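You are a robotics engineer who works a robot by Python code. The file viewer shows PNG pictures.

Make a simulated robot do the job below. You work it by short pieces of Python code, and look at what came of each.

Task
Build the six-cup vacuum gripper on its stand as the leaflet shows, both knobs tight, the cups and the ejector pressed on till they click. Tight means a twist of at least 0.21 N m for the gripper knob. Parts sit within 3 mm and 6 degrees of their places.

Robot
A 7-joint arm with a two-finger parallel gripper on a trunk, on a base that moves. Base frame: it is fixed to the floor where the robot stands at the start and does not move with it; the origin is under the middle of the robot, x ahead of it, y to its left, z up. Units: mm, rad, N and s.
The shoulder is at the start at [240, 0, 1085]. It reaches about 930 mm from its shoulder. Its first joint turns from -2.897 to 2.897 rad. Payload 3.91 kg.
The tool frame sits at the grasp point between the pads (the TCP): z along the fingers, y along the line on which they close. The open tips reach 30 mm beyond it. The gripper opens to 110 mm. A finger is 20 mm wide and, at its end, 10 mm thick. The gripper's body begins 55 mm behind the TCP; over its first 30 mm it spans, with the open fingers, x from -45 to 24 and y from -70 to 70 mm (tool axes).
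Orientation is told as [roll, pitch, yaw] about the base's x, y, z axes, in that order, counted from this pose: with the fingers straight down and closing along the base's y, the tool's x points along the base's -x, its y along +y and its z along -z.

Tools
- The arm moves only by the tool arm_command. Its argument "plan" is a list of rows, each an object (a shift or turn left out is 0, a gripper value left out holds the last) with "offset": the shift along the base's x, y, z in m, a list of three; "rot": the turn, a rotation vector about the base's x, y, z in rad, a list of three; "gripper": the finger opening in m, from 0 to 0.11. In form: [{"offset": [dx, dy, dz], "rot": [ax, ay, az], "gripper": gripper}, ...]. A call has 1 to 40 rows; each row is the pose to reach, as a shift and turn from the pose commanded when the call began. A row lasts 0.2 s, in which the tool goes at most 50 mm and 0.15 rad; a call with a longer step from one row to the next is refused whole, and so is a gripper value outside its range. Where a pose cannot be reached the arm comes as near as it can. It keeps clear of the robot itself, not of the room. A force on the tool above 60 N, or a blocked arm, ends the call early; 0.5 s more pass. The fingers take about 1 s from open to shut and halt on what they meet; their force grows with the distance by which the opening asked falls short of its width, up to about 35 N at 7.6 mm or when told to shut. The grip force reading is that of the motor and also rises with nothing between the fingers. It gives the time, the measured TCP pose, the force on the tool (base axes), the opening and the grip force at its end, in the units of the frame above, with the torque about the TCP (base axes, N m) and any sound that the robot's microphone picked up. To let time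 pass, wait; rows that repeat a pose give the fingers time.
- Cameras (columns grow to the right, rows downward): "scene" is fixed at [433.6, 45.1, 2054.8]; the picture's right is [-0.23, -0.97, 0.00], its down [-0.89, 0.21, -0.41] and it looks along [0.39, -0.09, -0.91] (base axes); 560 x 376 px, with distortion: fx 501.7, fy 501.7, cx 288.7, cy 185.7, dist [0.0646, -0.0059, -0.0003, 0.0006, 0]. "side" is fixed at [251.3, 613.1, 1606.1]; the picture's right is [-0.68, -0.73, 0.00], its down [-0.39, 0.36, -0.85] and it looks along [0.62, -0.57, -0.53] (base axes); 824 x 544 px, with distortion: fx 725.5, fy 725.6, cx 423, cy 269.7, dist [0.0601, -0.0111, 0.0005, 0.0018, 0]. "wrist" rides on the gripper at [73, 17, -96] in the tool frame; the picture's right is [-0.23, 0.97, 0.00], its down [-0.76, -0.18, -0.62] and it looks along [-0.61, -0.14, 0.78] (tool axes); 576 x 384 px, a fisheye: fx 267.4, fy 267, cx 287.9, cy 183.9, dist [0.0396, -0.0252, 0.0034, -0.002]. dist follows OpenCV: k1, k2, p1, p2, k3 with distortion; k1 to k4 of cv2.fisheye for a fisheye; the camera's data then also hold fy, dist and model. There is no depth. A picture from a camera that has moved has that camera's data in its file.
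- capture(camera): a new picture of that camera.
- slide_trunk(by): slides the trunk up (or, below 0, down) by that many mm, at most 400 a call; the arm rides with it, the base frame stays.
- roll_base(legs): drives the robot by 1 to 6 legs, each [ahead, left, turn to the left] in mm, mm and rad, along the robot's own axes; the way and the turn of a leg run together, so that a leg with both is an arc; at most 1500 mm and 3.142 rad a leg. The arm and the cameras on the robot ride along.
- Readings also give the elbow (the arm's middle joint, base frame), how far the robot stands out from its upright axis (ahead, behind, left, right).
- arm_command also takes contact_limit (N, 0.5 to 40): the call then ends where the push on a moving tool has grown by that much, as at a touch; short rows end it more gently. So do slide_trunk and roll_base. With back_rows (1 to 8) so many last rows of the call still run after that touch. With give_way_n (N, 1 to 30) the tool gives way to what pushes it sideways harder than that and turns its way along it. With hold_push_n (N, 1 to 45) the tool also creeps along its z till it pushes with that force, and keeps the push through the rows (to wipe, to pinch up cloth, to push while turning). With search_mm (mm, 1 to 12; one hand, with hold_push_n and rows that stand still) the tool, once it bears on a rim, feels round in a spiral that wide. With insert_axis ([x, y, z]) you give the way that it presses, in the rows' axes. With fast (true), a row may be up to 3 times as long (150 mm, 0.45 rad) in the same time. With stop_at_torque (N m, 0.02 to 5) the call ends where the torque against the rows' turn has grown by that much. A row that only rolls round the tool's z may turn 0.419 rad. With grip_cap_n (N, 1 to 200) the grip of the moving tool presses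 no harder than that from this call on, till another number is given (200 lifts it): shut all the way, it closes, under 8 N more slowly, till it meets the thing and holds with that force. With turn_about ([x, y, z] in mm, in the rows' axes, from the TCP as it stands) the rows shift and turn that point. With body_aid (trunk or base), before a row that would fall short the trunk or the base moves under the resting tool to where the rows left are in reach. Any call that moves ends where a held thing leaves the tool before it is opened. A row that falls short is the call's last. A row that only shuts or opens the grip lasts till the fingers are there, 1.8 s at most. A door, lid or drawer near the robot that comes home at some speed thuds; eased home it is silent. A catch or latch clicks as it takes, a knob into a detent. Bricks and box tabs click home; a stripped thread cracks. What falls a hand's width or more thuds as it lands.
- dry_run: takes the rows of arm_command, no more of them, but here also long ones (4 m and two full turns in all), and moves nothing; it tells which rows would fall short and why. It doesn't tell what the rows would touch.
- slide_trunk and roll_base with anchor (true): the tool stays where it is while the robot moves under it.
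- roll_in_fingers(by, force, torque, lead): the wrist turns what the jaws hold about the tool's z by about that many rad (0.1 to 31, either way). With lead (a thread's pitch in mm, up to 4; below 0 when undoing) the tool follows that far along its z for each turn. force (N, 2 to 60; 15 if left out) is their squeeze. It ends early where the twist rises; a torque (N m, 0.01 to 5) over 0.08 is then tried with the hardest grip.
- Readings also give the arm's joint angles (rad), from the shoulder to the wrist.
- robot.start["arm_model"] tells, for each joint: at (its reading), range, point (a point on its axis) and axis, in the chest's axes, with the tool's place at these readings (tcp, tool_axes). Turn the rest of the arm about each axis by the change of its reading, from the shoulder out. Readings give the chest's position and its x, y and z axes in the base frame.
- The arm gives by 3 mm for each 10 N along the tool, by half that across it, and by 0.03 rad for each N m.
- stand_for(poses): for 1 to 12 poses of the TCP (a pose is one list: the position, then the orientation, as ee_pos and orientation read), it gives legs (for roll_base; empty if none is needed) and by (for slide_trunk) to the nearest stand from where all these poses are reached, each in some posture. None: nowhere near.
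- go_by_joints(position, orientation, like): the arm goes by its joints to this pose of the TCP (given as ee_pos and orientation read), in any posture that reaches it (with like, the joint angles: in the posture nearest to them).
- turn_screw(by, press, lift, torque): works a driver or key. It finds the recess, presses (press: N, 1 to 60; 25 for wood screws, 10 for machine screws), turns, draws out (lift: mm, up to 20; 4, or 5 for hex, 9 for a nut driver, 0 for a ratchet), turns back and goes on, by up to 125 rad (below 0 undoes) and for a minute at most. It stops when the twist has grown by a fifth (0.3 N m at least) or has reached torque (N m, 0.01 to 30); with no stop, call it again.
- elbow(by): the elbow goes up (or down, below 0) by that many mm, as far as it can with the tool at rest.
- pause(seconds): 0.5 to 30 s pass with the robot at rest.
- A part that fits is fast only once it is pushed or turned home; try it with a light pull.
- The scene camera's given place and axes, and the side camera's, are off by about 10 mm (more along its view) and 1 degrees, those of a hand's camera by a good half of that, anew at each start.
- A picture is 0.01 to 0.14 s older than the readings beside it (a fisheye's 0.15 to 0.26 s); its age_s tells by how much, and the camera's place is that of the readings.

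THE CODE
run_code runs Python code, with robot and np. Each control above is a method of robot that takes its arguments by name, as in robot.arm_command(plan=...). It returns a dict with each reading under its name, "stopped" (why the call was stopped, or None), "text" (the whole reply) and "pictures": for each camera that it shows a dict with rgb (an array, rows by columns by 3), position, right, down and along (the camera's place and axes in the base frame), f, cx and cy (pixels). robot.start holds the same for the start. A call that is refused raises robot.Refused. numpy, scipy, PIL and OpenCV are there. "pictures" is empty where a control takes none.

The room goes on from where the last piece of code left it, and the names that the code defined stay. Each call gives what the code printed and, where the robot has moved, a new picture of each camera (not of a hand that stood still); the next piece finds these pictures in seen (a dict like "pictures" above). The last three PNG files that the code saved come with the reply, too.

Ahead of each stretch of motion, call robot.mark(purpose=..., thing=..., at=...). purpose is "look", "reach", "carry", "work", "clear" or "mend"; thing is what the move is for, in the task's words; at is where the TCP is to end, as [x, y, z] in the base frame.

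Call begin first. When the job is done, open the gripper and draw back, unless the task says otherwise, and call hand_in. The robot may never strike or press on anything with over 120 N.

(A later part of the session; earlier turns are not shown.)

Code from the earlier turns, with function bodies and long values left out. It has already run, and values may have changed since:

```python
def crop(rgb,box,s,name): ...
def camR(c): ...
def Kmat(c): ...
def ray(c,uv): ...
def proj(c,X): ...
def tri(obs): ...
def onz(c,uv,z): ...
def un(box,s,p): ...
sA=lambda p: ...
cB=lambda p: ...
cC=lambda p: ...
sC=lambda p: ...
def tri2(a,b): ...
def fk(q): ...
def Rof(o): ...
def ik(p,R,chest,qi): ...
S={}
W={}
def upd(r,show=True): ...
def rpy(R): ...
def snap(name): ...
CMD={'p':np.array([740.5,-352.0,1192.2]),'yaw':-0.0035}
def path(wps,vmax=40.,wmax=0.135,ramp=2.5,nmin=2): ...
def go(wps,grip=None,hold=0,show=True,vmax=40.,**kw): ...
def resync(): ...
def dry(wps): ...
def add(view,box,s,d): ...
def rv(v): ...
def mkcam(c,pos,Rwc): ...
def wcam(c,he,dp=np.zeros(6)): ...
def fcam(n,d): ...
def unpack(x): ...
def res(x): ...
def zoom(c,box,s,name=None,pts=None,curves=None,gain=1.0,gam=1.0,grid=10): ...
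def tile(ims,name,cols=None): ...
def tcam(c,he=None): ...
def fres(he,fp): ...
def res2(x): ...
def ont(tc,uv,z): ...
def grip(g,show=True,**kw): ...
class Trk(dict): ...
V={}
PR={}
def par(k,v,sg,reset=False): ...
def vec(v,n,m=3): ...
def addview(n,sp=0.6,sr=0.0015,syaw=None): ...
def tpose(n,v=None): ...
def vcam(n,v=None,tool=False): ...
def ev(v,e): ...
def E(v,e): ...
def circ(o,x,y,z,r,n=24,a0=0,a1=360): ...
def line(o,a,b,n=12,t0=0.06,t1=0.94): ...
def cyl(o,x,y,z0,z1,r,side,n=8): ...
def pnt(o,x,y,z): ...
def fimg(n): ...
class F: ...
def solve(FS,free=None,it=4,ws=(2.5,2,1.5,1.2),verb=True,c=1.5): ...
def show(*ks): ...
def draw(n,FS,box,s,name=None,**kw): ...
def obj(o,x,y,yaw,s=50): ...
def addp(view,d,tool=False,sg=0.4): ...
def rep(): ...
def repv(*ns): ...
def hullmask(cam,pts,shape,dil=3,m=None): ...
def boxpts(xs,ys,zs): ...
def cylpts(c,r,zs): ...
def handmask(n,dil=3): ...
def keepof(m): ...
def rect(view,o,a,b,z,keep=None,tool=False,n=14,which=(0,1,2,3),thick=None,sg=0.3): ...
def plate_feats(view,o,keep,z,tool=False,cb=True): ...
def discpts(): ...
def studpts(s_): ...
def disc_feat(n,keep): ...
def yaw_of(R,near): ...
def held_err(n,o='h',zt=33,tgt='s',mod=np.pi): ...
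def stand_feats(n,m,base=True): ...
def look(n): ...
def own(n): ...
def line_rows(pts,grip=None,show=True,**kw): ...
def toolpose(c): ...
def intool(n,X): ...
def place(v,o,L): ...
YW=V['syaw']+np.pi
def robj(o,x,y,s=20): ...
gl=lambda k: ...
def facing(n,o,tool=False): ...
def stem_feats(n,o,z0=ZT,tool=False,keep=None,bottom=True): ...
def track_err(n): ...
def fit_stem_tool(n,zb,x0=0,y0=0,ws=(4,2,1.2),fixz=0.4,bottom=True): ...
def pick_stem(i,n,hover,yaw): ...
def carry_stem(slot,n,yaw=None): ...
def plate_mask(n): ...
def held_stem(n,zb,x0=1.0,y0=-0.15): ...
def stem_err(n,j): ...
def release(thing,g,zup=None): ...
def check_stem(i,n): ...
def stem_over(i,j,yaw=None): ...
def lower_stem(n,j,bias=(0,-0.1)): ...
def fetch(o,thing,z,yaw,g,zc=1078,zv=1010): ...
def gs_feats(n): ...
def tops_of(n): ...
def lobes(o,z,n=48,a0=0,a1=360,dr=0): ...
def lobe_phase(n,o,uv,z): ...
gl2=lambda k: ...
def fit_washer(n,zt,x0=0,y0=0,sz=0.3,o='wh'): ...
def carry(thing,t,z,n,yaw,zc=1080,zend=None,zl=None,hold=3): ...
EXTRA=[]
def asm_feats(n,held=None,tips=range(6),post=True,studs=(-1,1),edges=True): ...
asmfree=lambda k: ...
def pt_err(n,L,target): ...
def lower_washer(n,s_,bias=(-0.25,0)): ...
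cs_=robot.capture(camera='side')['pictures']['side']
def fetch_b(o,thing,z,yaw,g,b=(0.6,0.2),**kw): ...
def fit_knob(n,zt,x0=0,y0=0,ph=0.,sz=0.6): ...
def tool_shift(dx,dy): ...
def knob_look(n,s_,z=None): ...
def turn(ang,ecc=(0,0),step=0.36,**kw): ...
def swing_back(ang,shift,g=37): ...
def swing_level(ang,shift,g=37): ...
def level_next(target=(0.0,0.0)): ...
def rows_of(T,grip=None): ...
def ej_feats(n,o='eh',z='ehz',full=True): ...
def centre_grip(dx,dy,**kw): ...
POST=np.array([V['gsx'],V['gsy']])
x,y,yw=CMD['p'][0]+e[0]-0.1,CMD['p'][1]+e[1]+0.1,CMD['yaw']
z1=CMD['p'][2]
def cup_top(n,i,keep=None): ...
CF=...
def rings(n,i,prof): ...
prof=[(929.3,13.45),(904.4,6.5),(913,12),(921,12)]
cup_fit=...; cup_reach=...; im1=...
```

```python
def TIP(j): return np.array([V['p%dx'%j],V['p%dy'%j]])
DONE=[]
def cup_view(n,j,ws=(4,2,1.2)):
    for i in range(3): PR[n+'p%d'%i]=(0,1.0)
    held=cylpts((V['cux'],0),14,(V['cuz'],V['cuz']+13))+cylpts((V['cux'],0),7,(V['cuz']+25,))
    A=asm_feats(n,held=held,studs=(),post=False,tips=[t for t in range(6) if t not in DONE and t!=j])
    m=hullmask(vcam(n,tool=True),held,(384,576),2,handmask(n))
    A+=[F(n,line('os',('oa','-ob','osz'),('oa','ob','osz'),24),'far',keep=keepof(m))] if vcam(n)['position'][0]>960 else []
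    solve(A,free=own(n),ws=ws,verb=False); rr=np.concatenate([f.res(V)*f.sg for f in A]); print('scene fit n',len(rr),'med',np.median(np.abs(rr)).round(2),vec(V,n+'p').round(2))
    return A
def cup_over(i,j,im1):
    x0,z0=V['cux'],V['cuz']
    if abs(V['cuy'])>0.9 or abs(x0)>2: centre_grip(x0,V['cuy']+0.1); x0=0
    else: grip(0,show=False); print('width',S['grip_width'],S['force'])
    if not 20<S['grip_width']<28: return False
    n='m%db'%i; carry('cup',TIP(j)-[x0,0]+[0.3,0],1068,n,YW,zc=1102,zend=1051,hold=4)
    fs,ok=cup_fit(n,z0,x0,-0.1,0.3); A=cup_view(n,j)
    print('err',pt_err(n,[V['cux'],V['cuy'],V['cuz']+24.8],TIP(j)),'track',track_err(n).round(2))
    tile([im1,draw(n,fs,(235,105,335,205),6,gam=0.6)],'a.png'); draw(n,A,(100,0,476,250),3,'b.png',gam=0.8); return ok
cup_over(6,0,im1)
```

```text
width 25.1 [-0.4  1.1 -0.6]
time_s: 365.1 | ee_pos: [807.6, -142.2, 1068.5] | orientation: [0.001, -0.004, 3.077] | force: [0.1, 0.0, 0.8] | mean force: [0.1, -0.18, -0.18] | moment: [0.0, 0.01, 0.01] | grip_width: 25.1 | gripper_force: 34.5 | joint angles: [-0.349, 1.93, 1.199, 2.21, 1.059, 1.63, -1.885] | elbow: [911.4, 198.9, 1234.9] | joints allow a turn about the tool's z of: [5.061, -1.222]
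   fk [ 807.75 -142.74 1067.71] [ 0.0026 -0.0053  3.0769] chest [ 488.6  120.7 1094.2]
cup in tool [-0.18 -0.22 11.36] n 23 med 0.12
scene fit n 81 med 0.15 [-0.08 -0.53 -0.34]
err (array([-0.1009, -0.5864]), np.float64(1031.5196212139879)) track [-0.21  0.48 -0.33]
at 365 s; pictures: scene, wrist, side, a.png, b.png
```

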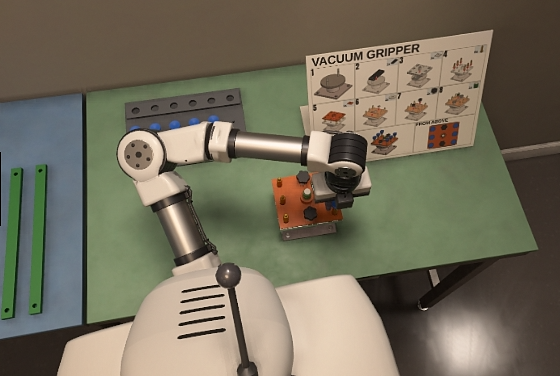

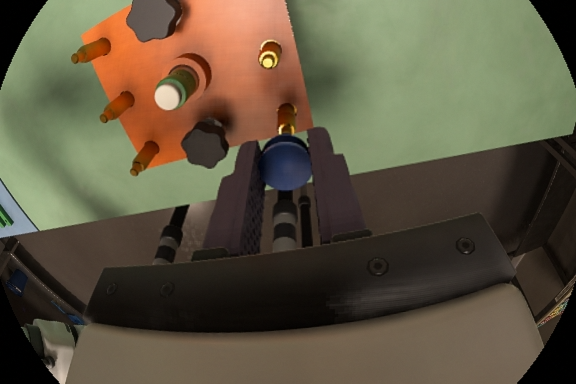

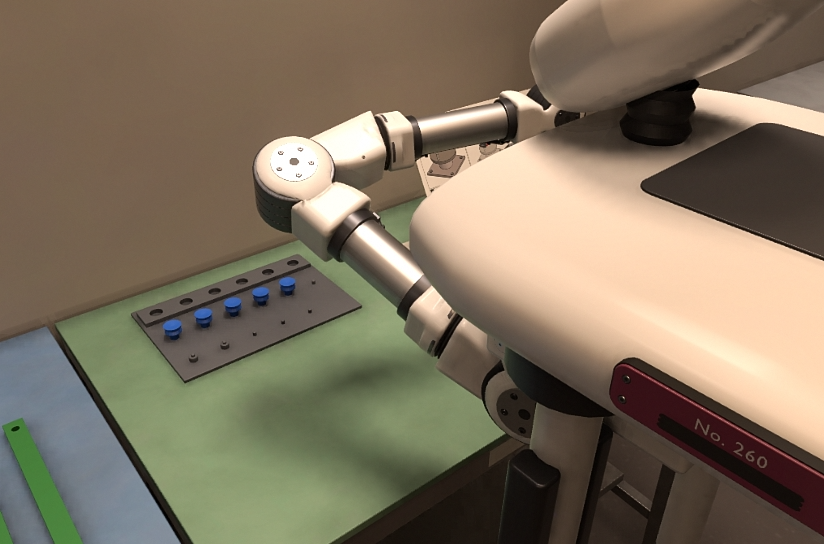

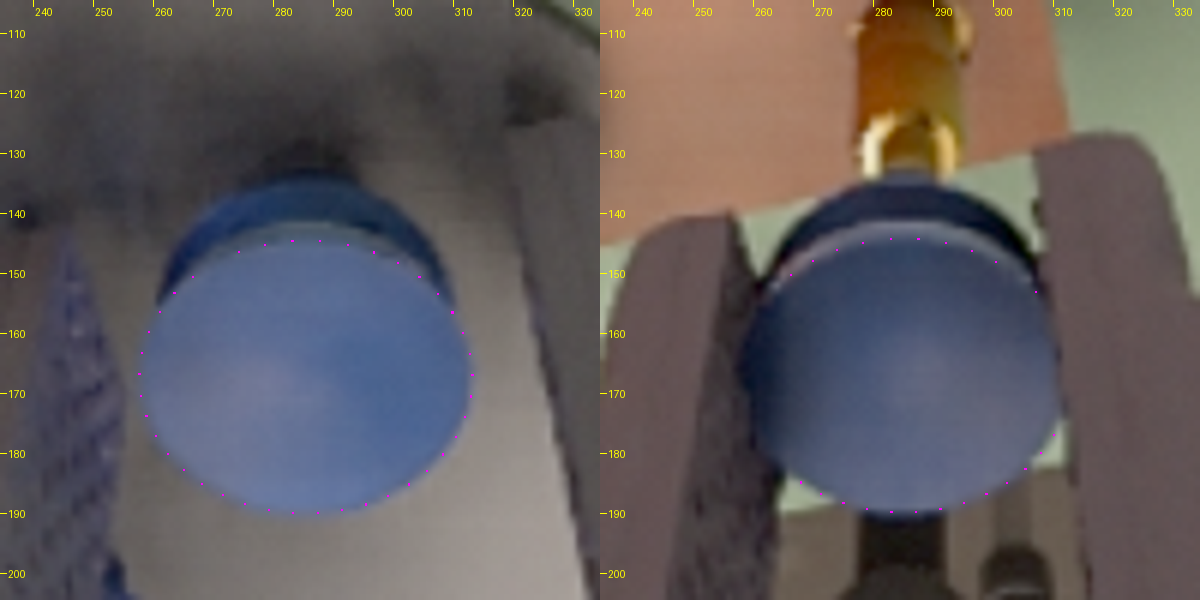

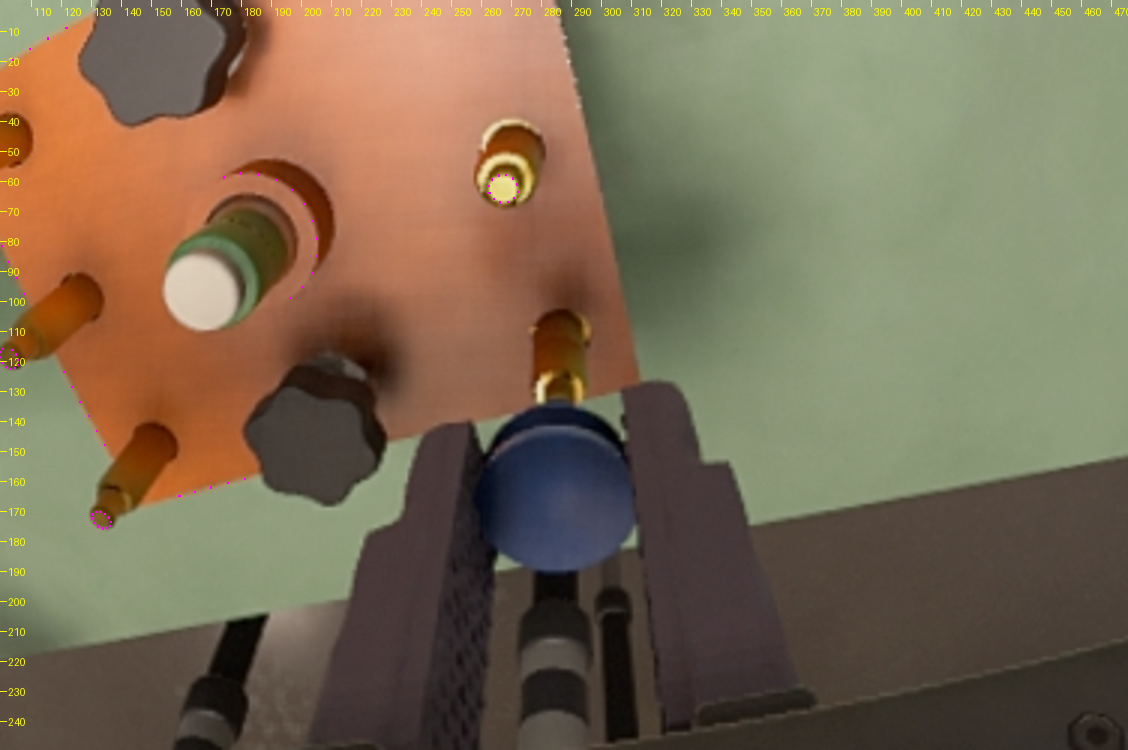

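```python
print(CMD, S['ee_pos'], S.get('force'))
print(pt_err('m6b',[V['cux'],V['cuy'],V['cuz']+24.8],TIP(0)))
print(EXTRA, DONE)
```

```text
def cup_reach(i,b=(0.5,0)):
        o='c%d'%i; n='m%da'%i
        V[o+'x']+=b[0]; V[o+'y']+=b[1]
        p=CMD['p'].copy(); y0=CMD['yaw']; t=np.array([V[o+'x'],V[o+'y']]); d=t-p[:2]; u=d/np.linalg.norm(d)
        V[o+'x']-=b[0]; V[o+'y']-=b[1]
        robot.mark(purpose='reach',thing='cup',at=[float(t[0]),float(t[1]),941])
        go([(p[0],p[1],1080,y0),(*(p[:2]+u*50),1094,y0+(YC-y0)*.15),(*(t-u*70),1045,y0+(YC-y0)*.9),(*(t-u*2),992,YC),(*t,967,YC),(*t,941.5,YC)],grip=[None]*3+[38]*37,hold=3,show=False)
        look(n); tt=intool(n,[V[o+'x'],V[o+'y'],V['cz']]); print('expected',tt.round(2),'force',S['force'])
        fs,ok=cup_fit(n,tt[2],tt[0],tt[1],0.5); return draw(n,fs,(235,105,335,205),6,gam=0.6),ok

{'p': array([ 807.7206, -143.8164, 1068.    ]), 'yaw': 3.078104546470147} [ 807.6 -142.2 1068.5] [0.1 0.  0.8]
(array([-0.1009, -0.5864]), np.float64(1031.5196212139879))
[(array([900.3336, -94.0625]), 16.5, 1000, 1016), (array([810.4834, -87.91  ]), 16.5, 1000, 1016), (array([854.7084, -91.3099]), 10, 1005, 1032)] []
at 365 s; pictures: none, as the robot has not moved
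```

```python
print(track_err('m6b'))
print(tpose('m6b'))
print([TIP(j).round(2) for j in range(6)])
print({k:S[k] for k in S if k not in('pictures','text')})
```

```text
[-0.2138  0.4758 -0.3252]
(array([ 807.5069, -143.3406, 1067.6748]), array([[ 0.9979, -0.0648, -0.0046],
       [-0.0648, -0.9979, -0.0032],
       [-0.0043,  0.0035, -1.    ]]))
[array([ 807.07, -143.82]), array([ 851.58, -147.18]), array([ 896.  , -150.62]), array([814.14, -32.39]), array([858.83, -36.16]), array([903.2 , -38.43])]
{'ee_pos': array([ 807.6, -142.2, 1068.5]), 'orientation': array([ 0.001, -0.004,  3.077]), 'force': array([0.1, 0. , 0.8]), 'moment': array([0.  , 0.01, 0.01]), 'grip_width': array(25.1), 'gripper_force': array(34.5), 'joint angles': array([-0.349,  1.93 ,  1.199,  2.21 ,  1.059,  1.63 , -1.885]), 'elbow': array([ 911.4,  198.9, 1234.9]), 'last': {'stopped': None, 'text': "time_s: 365.1\nee_pos: [807.6, -142.2, 1068.5]\norientation: [0.001, -0.004, 3.077]\nforce: [0.1, 0.0, 0.8]\nmean force: [0.1, -0.18, -0.18]\nmoment: [0.0, 0.01, 0.01]\ngrip_width: 25.1\ngripper_force: 34.5\njoint angles: [-0.349, 1.93, 1.199, 2.21, 1.059, 1.63, -1.885]\nelbow: [911.4, 198.9, 1234.9]\njoints allow a turn about the tool's z of: [5.061, -1.222]\ntrunk travel left (down, up): [-609.0, 73.0]\nrobot x, y, heading: [347.8, 122.2, -0.002]\nstands out: [639.0, 340.0, 340.0, 340.0]\nchest position: [488.6, 120.7, 1094.2]\nchest axes: [[1.0, -0.0035, 0.0], [0.0035, 1.0, 0.0], [0.0, 0.0, 1.0]]", 'time_s': 365.1, 'ee_pos': [807.6, -142.2, 1068.5], 'orientation': [0.001, -0.004, 3.077], 'force': [0.1, 0.0, 0.8], 'mean force': [0.1, -0.18, -0.18], 'moment': [0.0, 0.01, 0.01], 'grip_width': 25.1, 'gripper_force': 34.5, 'joint angles': [-0.349, 1.93, 1.199, 2.21, 1.059, 1.63, -1.885], 'elbow': [911.4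, 198.9, 1234.9], "joints allow a turn about the tool's z of": [5.061, -1.222], 'trunk travel left (down, up)': [-609.0, 73.0], 'robot x, y, heading': [347.8, 122.2, -0.002], 'stands out': [639.0, 340.0, 340.0, 340.0], 'chest position': [488.6, 120.7, 1094.2], 'chest axes': [[1.0, -0.0035, 0.0], [0.0035, 1.0, 0.0], [0.0, 0.0, 1.0]], 'pictures': {}}, 'chest position': array([ 488.6,  120.7, 1094.2]), 'chest axes': array([[ 1.    , -0.0035,  0.    ],
       [ 0.0035,  1.    ,  0.    ],
       [ 0.    ,  0.    ,  1.    ]]), 'fkp': array([ 807.7493, -142.7409, 1067.7093]), 'fkR': array([[ 0.9979, -0.0646, -0.0054],
       [-0.0647, -0.9979, -0.0022],
       [-0.0053,  0.0026, -1.    ]])}
at 365 s; pictures: none, as the robot has not moved
```

View b.png

```text
The path b.png is not an absolute path, it should start with `/`. Maybe you meant /b.png?
```

```python
def cup_lower(n,j,bias=(-0.2,0)):
    e,zb=pt_err(n,[V['cux'],V['cuy'],V['cuz']+24.8],TIP(j))
    p=CMD['p'].copy(); yw=CMD['yaw']; x,y=p[:2]+e+np.array(bias)
    zt=p[2]-(zb-1022.5)
    print('corr',e.round(2),'touch z',round(zt,2))
    pts=[(x,y,zt+5,yw),(x,y,zt+2,yw)]+[(x,y,zt+2-1.5*k,yw) for k in range(1,5)]
    r=line_rows(pts,contact_limit=5)
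    return r,(x,y,yw,zt)
r,G=cup_lower('m6b',0)
print(G,CMD)
```

```text
corr [-0.1  -0.59] touch z 1058.98
time_s: 366.6 | ee_pos: [807.1, -144.2, 1054.0] | orientation: [0.001, -0.004, 3.077] | force: [0.0, 0.3, 0.8] | moment: [0.0, 0.02, -0.01] | grip_width: 25.1 | gripper_force: 34.9 | joint angles: [-0.346, 1.92, 1.229, 2.227, 1.086, 1.607, -1.892] | elbow: [915.8, 201.5, 1230.5] | joints allow a turn about the tool's z of: [5.061, -1.222]
   fk [ 807.93 -143.99 1054.59] [ 0.0035 -0.0039  3.0778] chest [ 488.6  120.7 1094.2]
(np.float64(807.4197611477329), np.float64(-144.40285843744113), 3.078104546470147, np.float64(1058.9803787860121)) {'p': array([ 807.4198, -144.4029, 1054.9804]), 'yaw': 3.078104546470147}
at 367 s; pictures: scene, wrist, side
```

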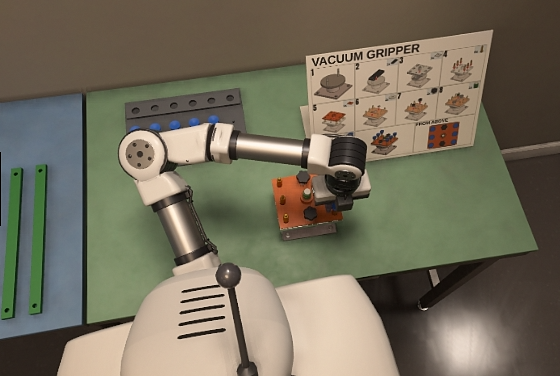

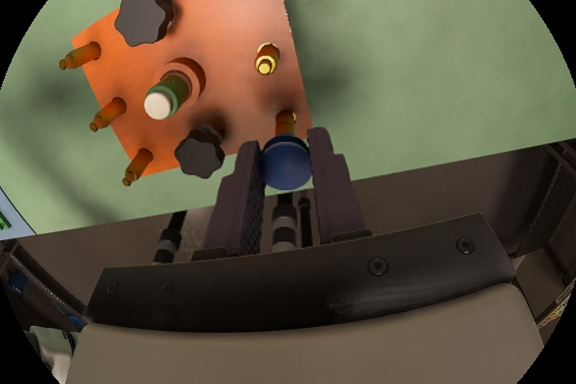

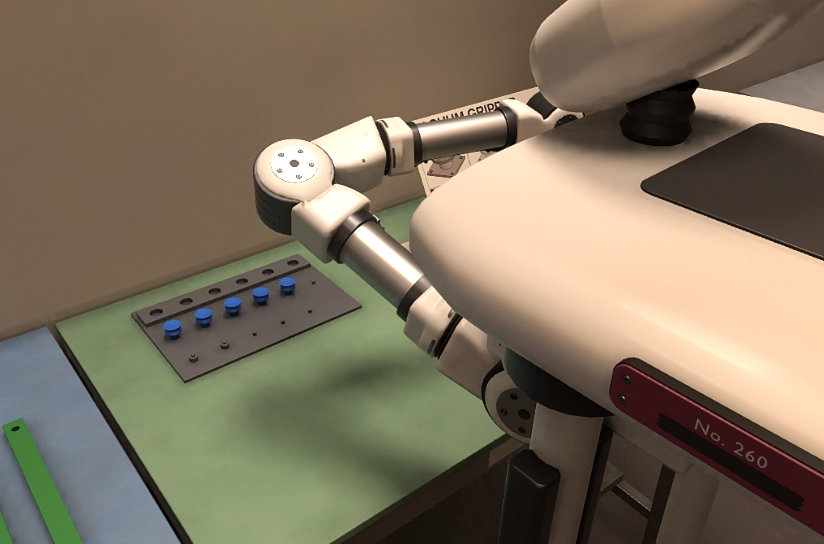

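```python
x,y,yw,zt=G
robot.mark(purpose='work',thing='cup',at=[float(x),float(y),1050.5])
z0=CMD['p'][2]
r=line_rows([(x,y,z0-dz,yw) for dz in (1.5,3,4.5,6,7.5,8.5,8.5,8.5)],contact_limit=22)
print(r.get('heard'),CMD)
```

```text
time_s: 368.4 | ee_pos: [806.8, -143.4, 1050.3] | orientation: [0.003, -0.002, 3.077] | force: [0.3, 0.9, 10.7] | mean force: [0.64, 1.14, 10.75] | moment: [0.02, -0.03, -0.04] | grip_width: 25.1 | gripper_force: 35.2 | joint angles: [-0.346, 1.918, 1.239, 2.234, 1.096, 1.599, -1.895] | elbow: [914.4, 199.1, 1227.6] | joints allow a turn about the tool's z of: [5.061, -1.222] | heard: snap
   fk [ 806.23 -143.53 1049.84] [ 0.0038 -0.0008  3.0784] chest [ 486.8  121.2 1093.6]
snap {'p': array([ 807.4198, -144.4029, 1046.4804]), 'yaw': 3.078104546470147}
at 368 s; pictures: scene, wrist, side
```

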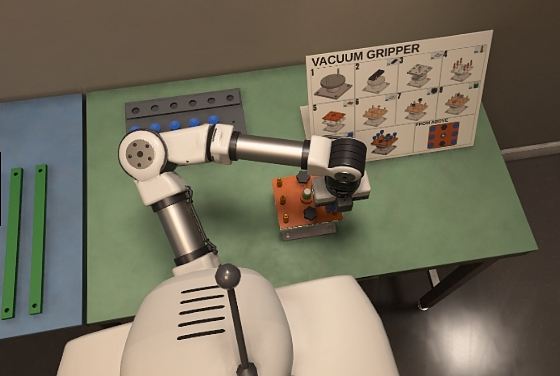

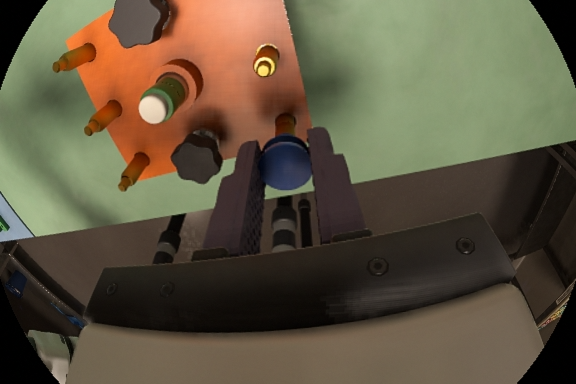

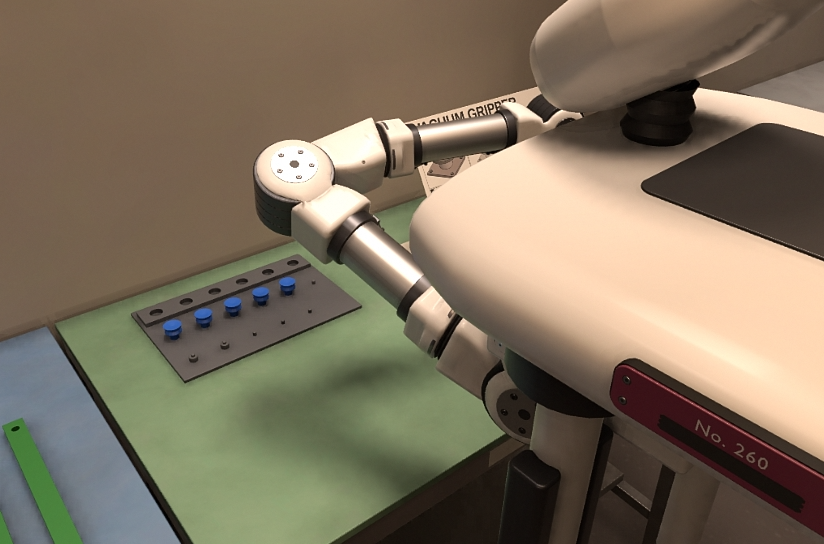

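```python
def cup_pull(G):
    x,y,yw,zt=G
    z0=CMD['p'][2]; F0=S['last'].get('mean force',S['force'])[2]; ez=S['ee_pos'][2]
    dz=F0*0.36+1.3
    r=line_rows([(x,y,z0+dz*.6,yw)]+[(x,y,z0+dz,yw)]*3,show=False)
    print('pull: dz',round(dz,2),'force',r.get('mean force'),r['force'],'ee z',ez,'->',r['ee_pos'][2],'heard',r.get('heard'),'width',r['grip_width'])
    return r
r=cup_pull(G)
```

```text
pull: dz 5.17 force [-1.1, 0.29, -0.85] [-0.7, 0.6, -0.7] ee z 1050.3 -> 1051.4 heard None width 25.1
at 369 s; pictures: scene, wrist, side
```

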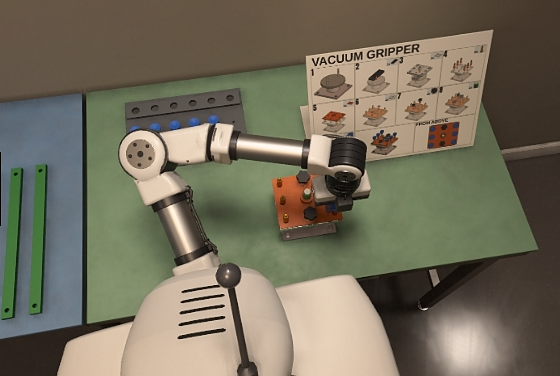

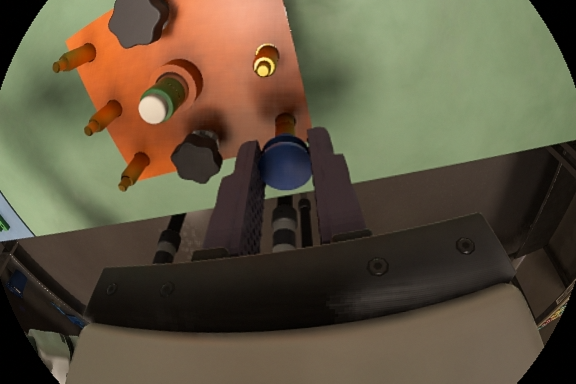

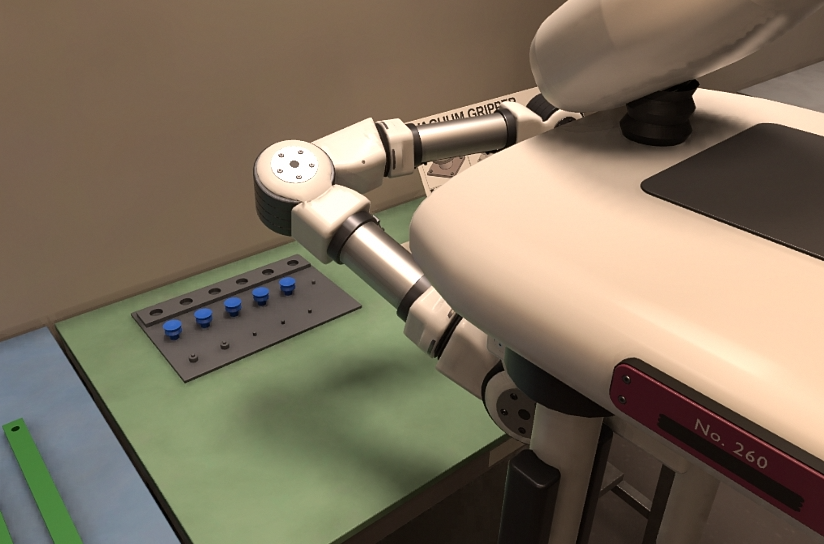

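```python
print('fk before',S['fkp'].round(2))
z0=CMD['p'][2]
r=line_rows([(x,y,z0+1.3,yw)]*3,show=False)
print(r.get('mean force'),r['force'],r['ee_pos'],r.get('heard'),S['fkp'].round(2))
```

```text
fk before [ 806.68 -143.39 1049.87]
[-0.19, 0.02, -3.13] [0.0, 0.5, -3.3] [807.1, -143.2, 1051.5] None [ 806.3  -143.77 1050.59]
at 370 s; pictures: scene, wrist, side
```

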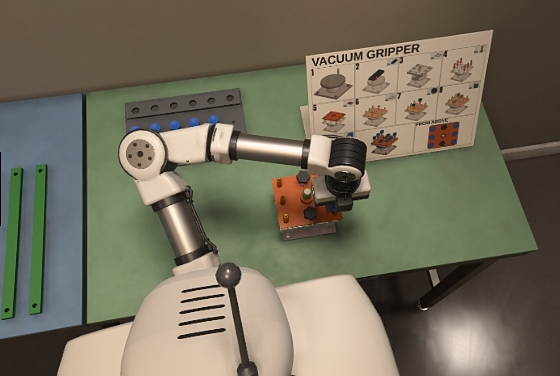

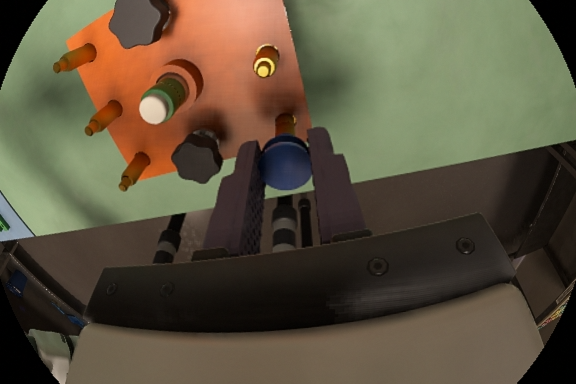

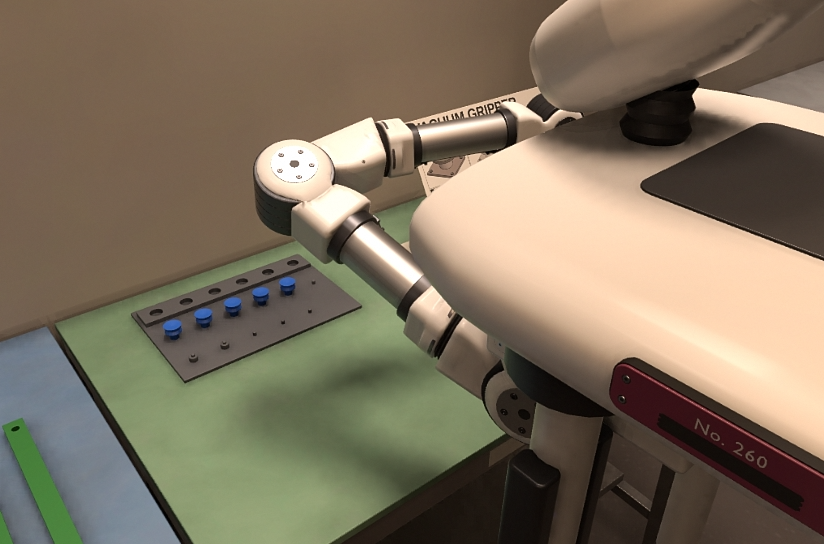

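```python
def cup_done(j):
    r=release('cup',36); print('released',r['grip_width'],r['force'],r.get('heard'))
    DONE.append(j); EXTRA.append((TIP(j),14,1014,1040))
cup_done(0)
im1,ok=cup_reach(5); print(ok)
tile([im1],'a.png')
```

```text
released 36.2 [-0.1, 0.4, 0.3] None
expected [ 0.1   0.69 12.06] force [ 0.3  0.2 -0.6]
cup in tool [-0.32 -0.26 12.14] n 40 med 0.14
True
at 375 s; pictures: scene, wrist, side, a.png
```

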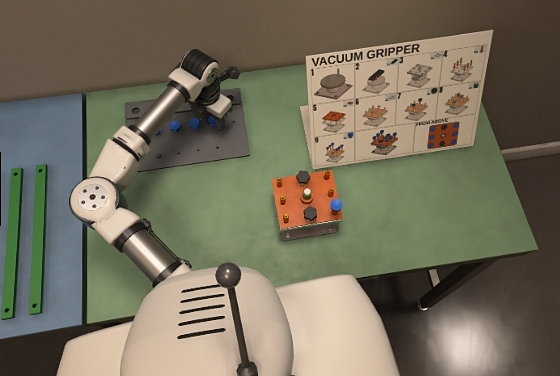

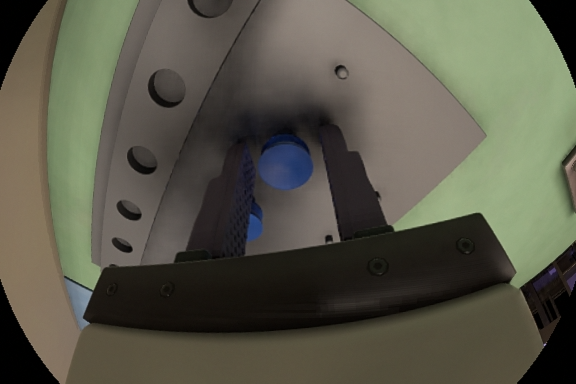

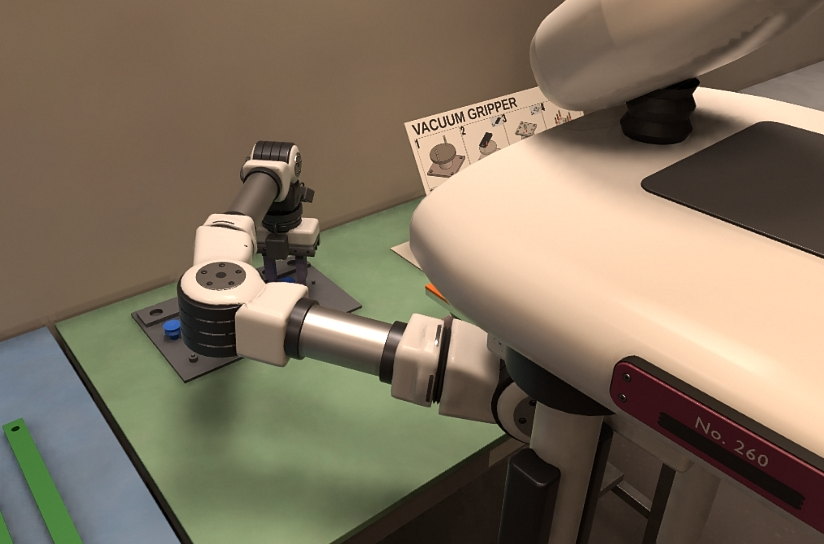

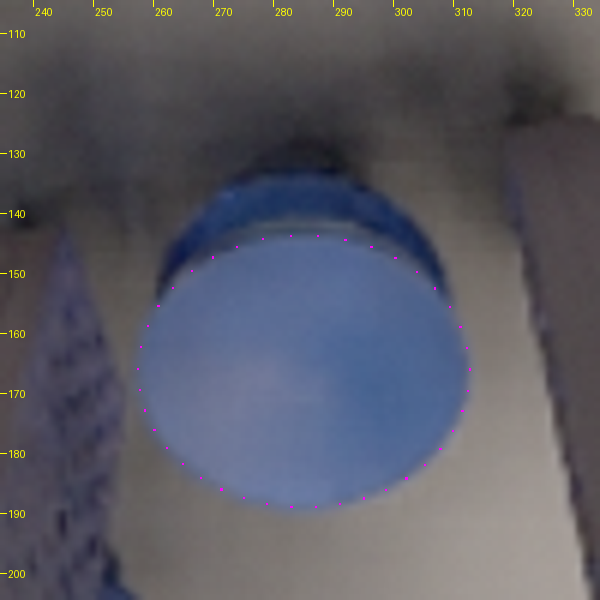

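```python
ok=cup_over(5,1,im1); print(ok)
```

```text
width 24.9 [ 0.   0.2 -0.6]
time_s: 379.8 | ee_pos: [852.9, -146.5, 1068.3] | orientation: [-0.003, 0.001, 3.077] | force: [0.2, -0.5, -0.6] | mean force: [0.17, 0.0, -0.14] | moment: [0.01, 0.0, -0.03] | grip_width: 24.9 | gripper_force: 35.1 | joint angles: [-0.37, 1.944, 1.26, 2.114, 1.093, 1.628, -1.752] | elbow: [913.3, 204.1, 1234.7] | joints allow a turn about the tool's z of: [4.887, -1.222]
   fk [ 852.79 -147.2  1066.6 ] [-0.0018  0.0006  3.0732] chest [ 489.5  120.7 1094.1]
cup in tool [-0.23 -0.14 12.11] n 25 med 0.15
scene fit n 75 med 0.15 [-0.04 -0.6  -0.83]
err (array([-0.135 ,  0.3079]), np.float64(1029.452408001021)) track [-0.29 -0.5  -1.64]
True
at 380 s; pictures: scene, wrist, side, a.png, b.png
```

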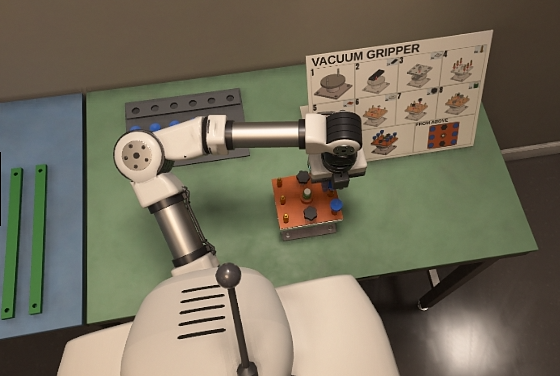

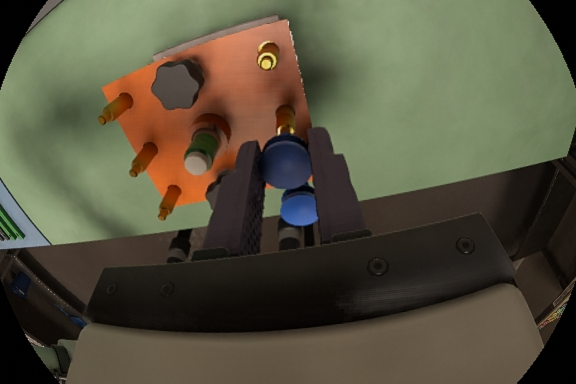

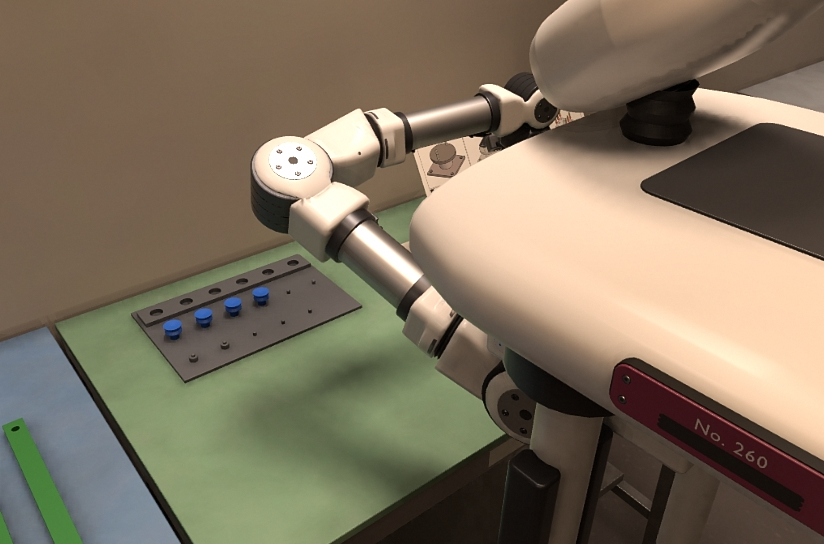

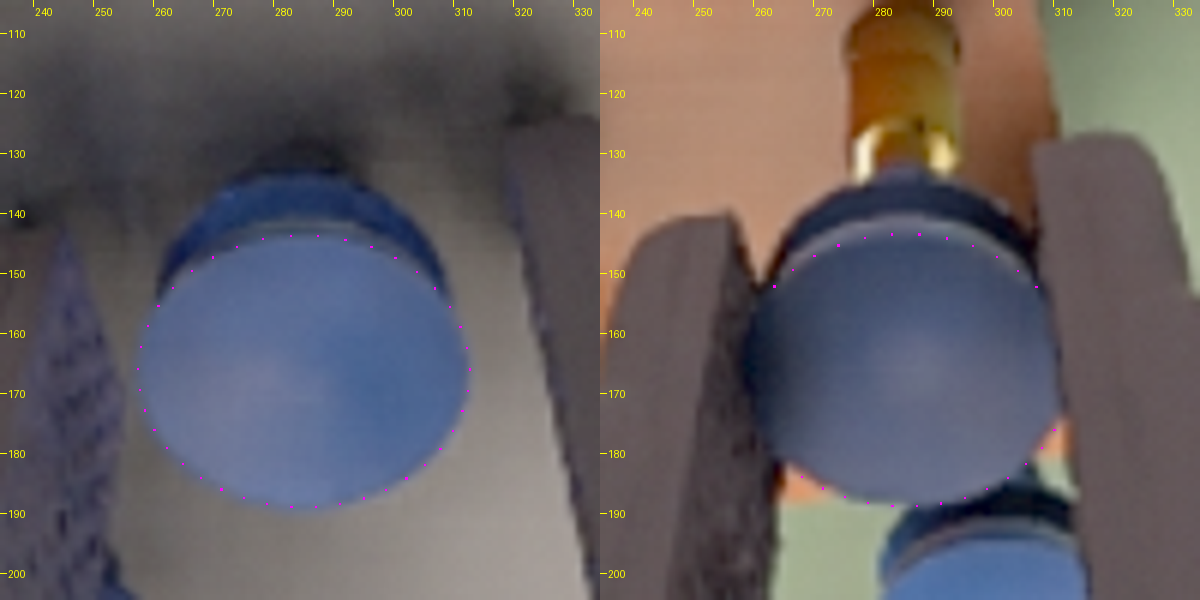

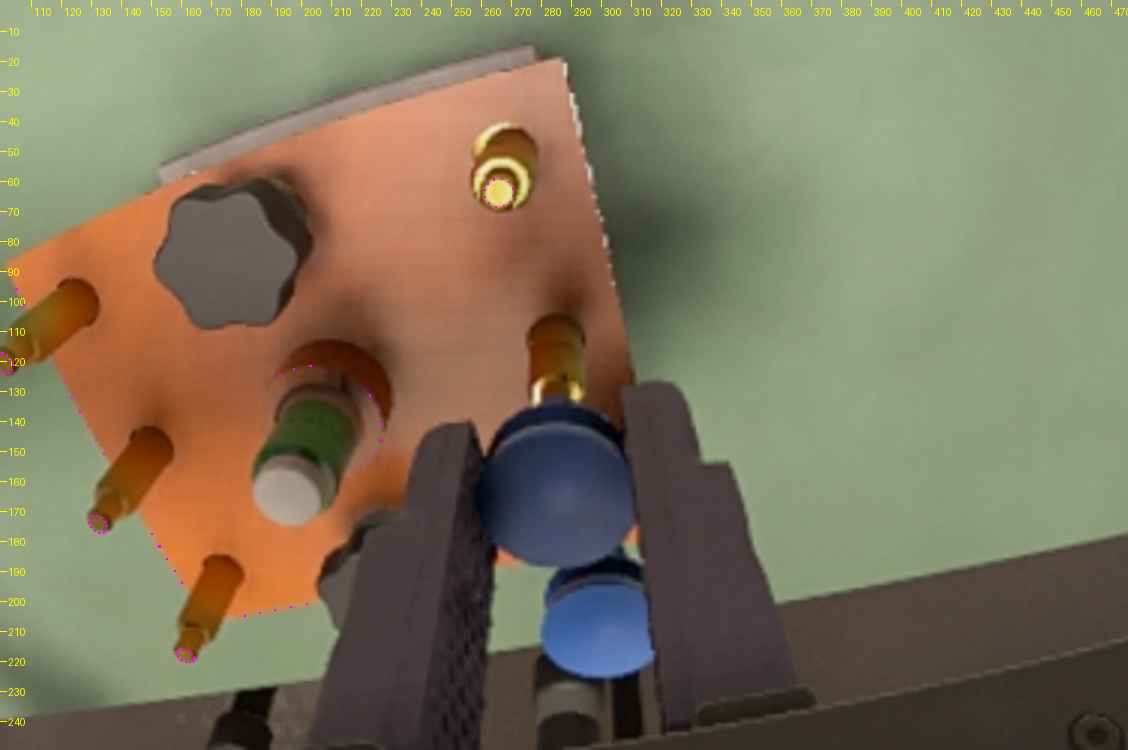

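```python
def cup_lower(n,j,bias=(-0.2,0)):
    e,zb=pt_err(n,[V['cux'],V['cuy'],V['cuz']+24.8],TIP(j))
    p=CMD['p'].copy(); yw=CMD['yaw']; x,y=p[:2]+e+np.array(bias)
    zt=0.4*(p[2]-(zb-1022.5))+0.6*(1047.6+V['cuz'])
    print('corr',e.round(2),'touch z',round(zt,2))
    pts=[(x,y,zt+5,yw),(x,y,zt+2,yw)]+[(x,y,zt+2-1.5*k,yw) for k in range(1,5)]
    r=line_rows(pts,contact_limit=5,show=False); print('lowered: force',r['force'],'ee',r['ee_pos'],'heard',r.get('heard'))
    return r,(x,y,yw,zt)
def cup_press(G):
    x,y,yw,zt=G
    robot.mark(purpose='work',thing='cup',at=[float(x),float(y),float(zt-8.7)])
    r=line_rows([(x,y,zt-4-dz,yw) for dz in (1.5,3,4.5,6,7.5,8.7,8.7,8.7)],contact_limit=22,show=False)
    print('pressed: force',r.get('mean force'),r['force'],'ee',r['ee_pos'],'fk',S['fkp'].round(2),'heard',r.get('heard'))
    return r
def cup_pull(G):
    x,y,yw,zt=G
    z0=CMD['p'][2]; F0=S['last'].get('mean force',S['force'])[2]; ez=S['ee_pos'][2]
    dz=(F0+3.5)*0.455
    r=line_rows([(x,y,z0+dz*.6,yw)]+[(x,y,z0+dz,yw)]*3,show=False)
    print('pull: dz',round(dz,2),'force',r.get('mean force'),r['force'],'ee z',ez,'->',r['ee_pos'][2],'fk',S['fkp'].round(2),'heard',r.get('heard'),'width',r['grip_width'])
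    return r
def cup_seat(i,j):
    global G
    r,G=cup_lower('m%db'%i,j)
    if r['stopped'] is not None or abs(r['force'][2])>3: return False
    r=cup_press(G)
    if r['stopped'] is not None or 'snap' not in str(r.get('heard')): return False
    r=cup_pull(G)
    return r['mean force'][2]<-2
ok=cup_seat(5,1); print(ok)
```

```text
corr [-0.14  0.31] touch z 1060.25
lowered: force [-0.4, -0.5, 0.1] ee [851.2, -148.0, 1056.0] heard None
pressed: force [1.04, 0.7, 10.59] [0.6, 1.9, 10.3] ee [851.9, -146.5, 1051.2] fk [ 853.17 -146.43 1051.09] heard snap
pull: dz 6.41 force [-0.05, -0.23, -4.16] [0.0, -0.3, -5.1] ee z 1051.2 -> 1051.7 fk [ 853.04 -146.55 1051.51] heard None width 24.9
True
at 384 s; pictures: scene, wrist, side
```

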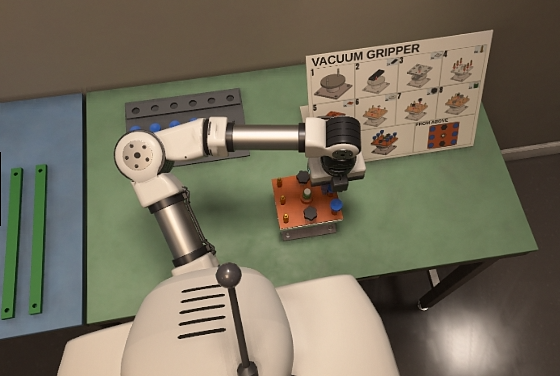

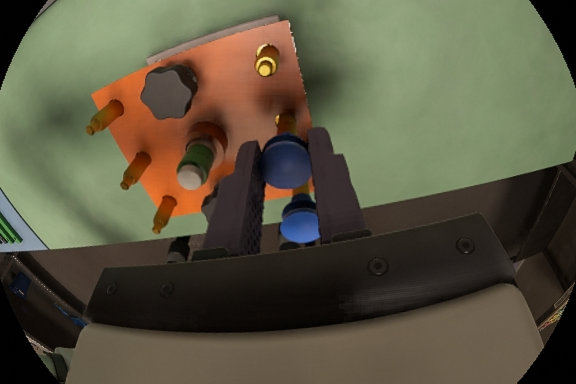

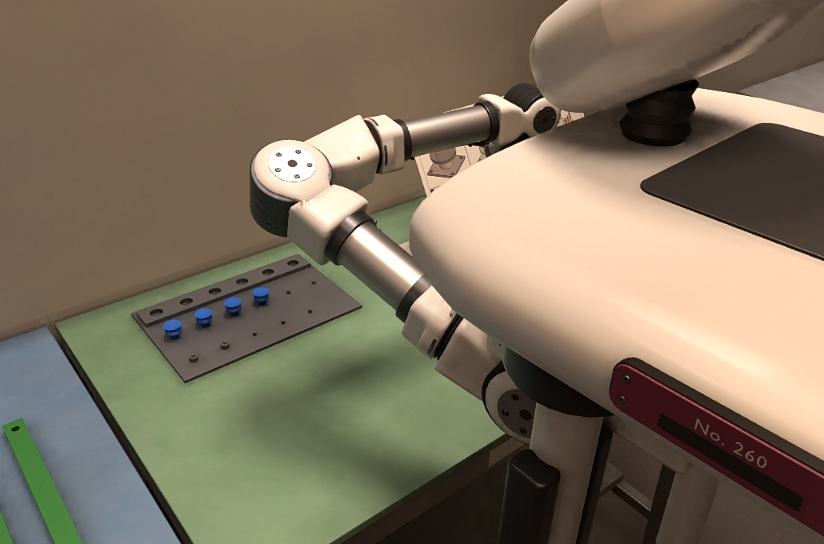

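```python
cup_done(1)
im1,ok=cup_reach(4); print(ok)
if ok and abs(V['cux'])<3 and abs(V['cuy'])<3 and abs(S['force'][2])<2.5:
    ok=cup_over(4,2,im1); print(ok)
else: tile([im1],'a.png')
```

```text
released 36.1 [0.6, 0.8, 0.5] None
expected [-0.36  0.29 10.63] force [ 0.1  0.  -0.9]
cup in tool [-0.44 -0.32 11.06] n 40 med 0.22
True
width 25.2 [0.6 0.1 0. ]
time_s: 394.0 | ee_pos: [896.2, -151.0, 1066.9] | orientation: [-0.002, 0.001, 3.071] | force: [-0.1, -0.2, -0.2] | mean force: [0.15, -0.09, -0.23] | moment: [-0.01, -0.03, -0.03] | grip_width: 25.2 | gripper_force: 34.8 | joint angles: [-0.365, 1.906, 1.286, 2.009, 1.148, 1.674, -1.646] | elbow: [912.3, 207.5, 1219.8] | joints allow a turn about the tool's z of: [4.712, -1.396]
   fk [ 896.48 -149.47 1067.59] [-0.0021  0.0027  3.0698] chest [ 489.5  120.7 1094. ]
cup in tool [-0.25  0.02 11.09] n 23 med 0.13
scene fit n 62 med 0.13 [-0.32 -0.12 -0.09]
err (array([ 0.8113, -0.3889]), np.float64(1031.3722525734488)) track [-1.41  0.34 -0.73]
True
at 394 s; pictures: scene, wrist, side, a.png, b.png
```

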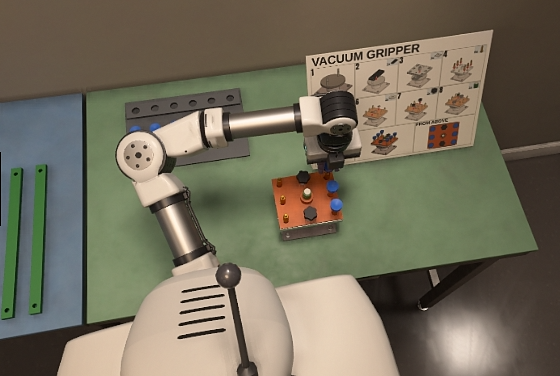

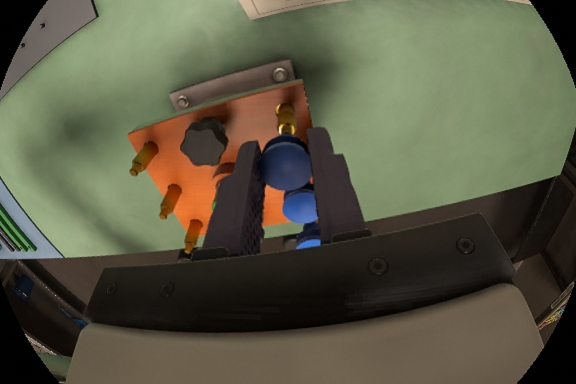

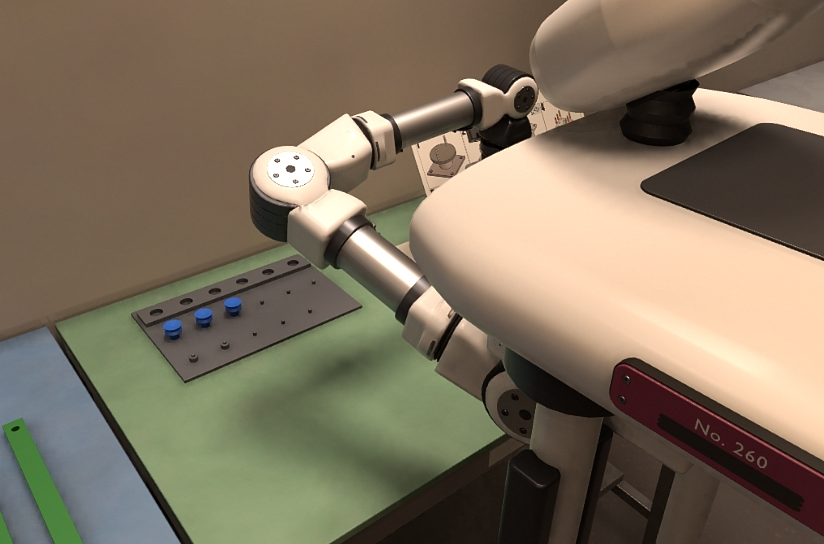

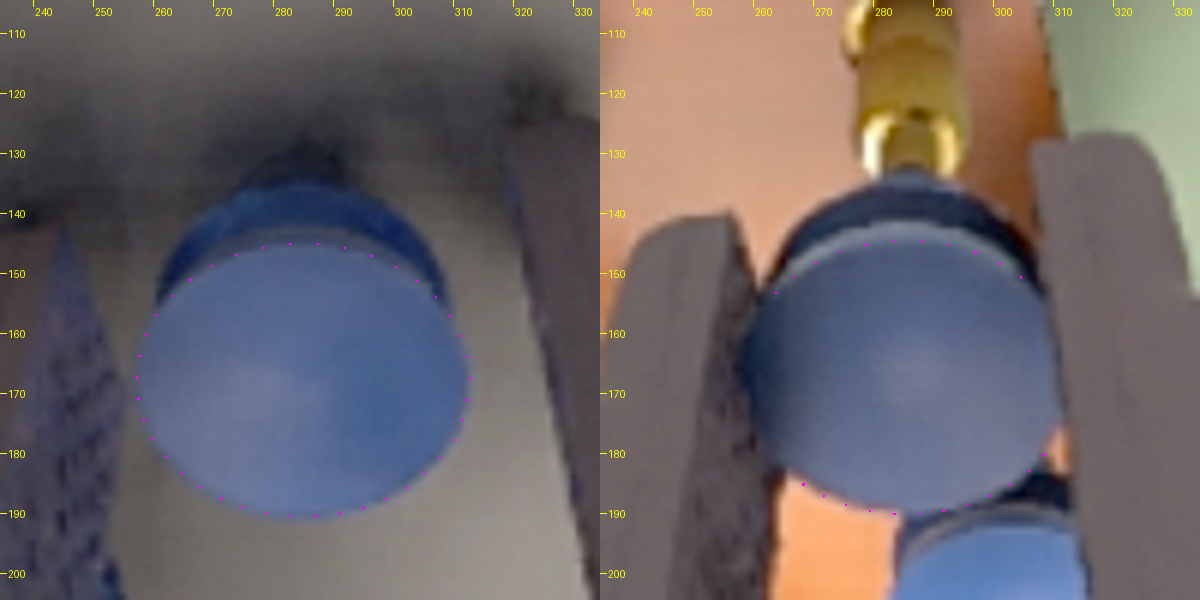

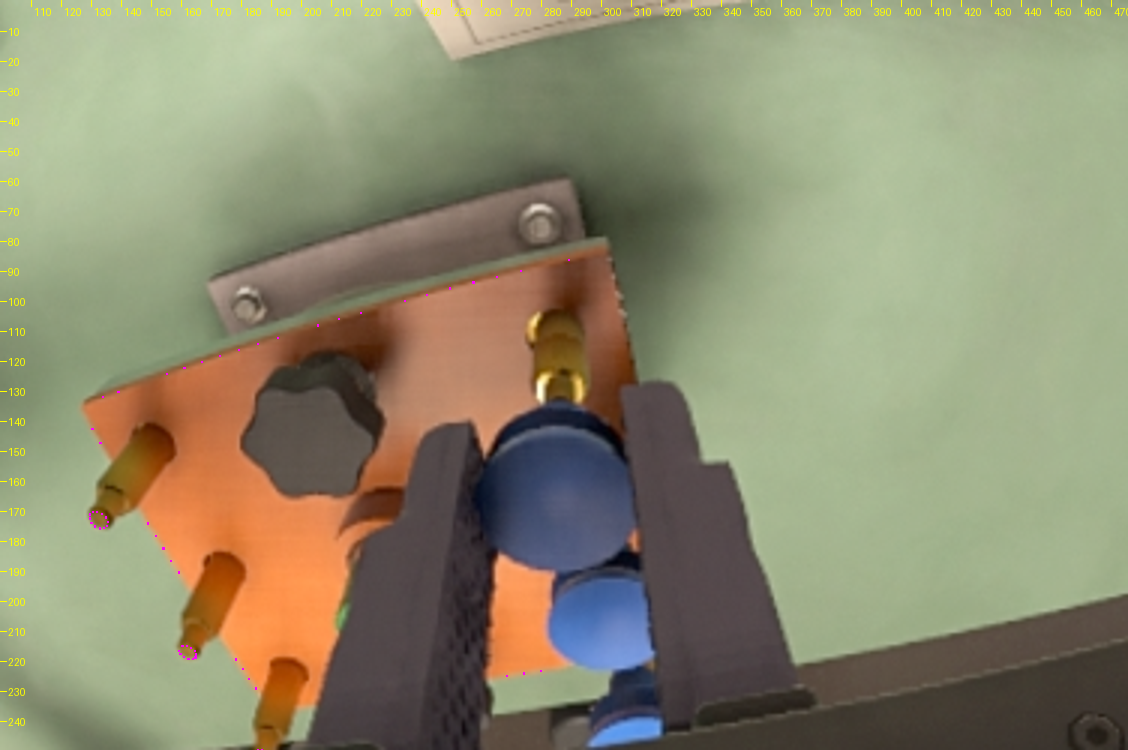

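```python
def cup_seat(i,j,bias=(-0.2,0)):
    global G
    r,G=cup_lower('m%db'%i,j,bias)
    if r['stopped'] is not None or abs(r['force'][2])>3: return False
    r=cup_press(G)
    if r['stopped'] is not None or 'snap' not in str(r.get('heard')): return False
    r=cup_pull(G)
    return r['mean force'][2]<-2
ok=cup_seat(4,2,(-0.4,0)); print(ok)
```

```text
corr [ 0.81 -0.39] touch z 1058.87
lowered: force [-0.4, -0.7, -0.1] ee [898.1, -149.9, 1054.5] heard None
pressed: force [-1.09, 2.91, 9.4] [-1.1, 3.5, 9.0] ee [897.3, -151.0, 1050.3] fk [ 897.79 -150.12 1050.11] heard snap
pull: dz 5.87 force [-1.85, 2.75, -2.0] [-1.5, 2.7, -1.1] ee z 1050.3 -> 1050.6 fk [ 897.6  -150.56 1050.79] heard None width 25.2
False
at 398 s; pictures: scene, wrist, side
```

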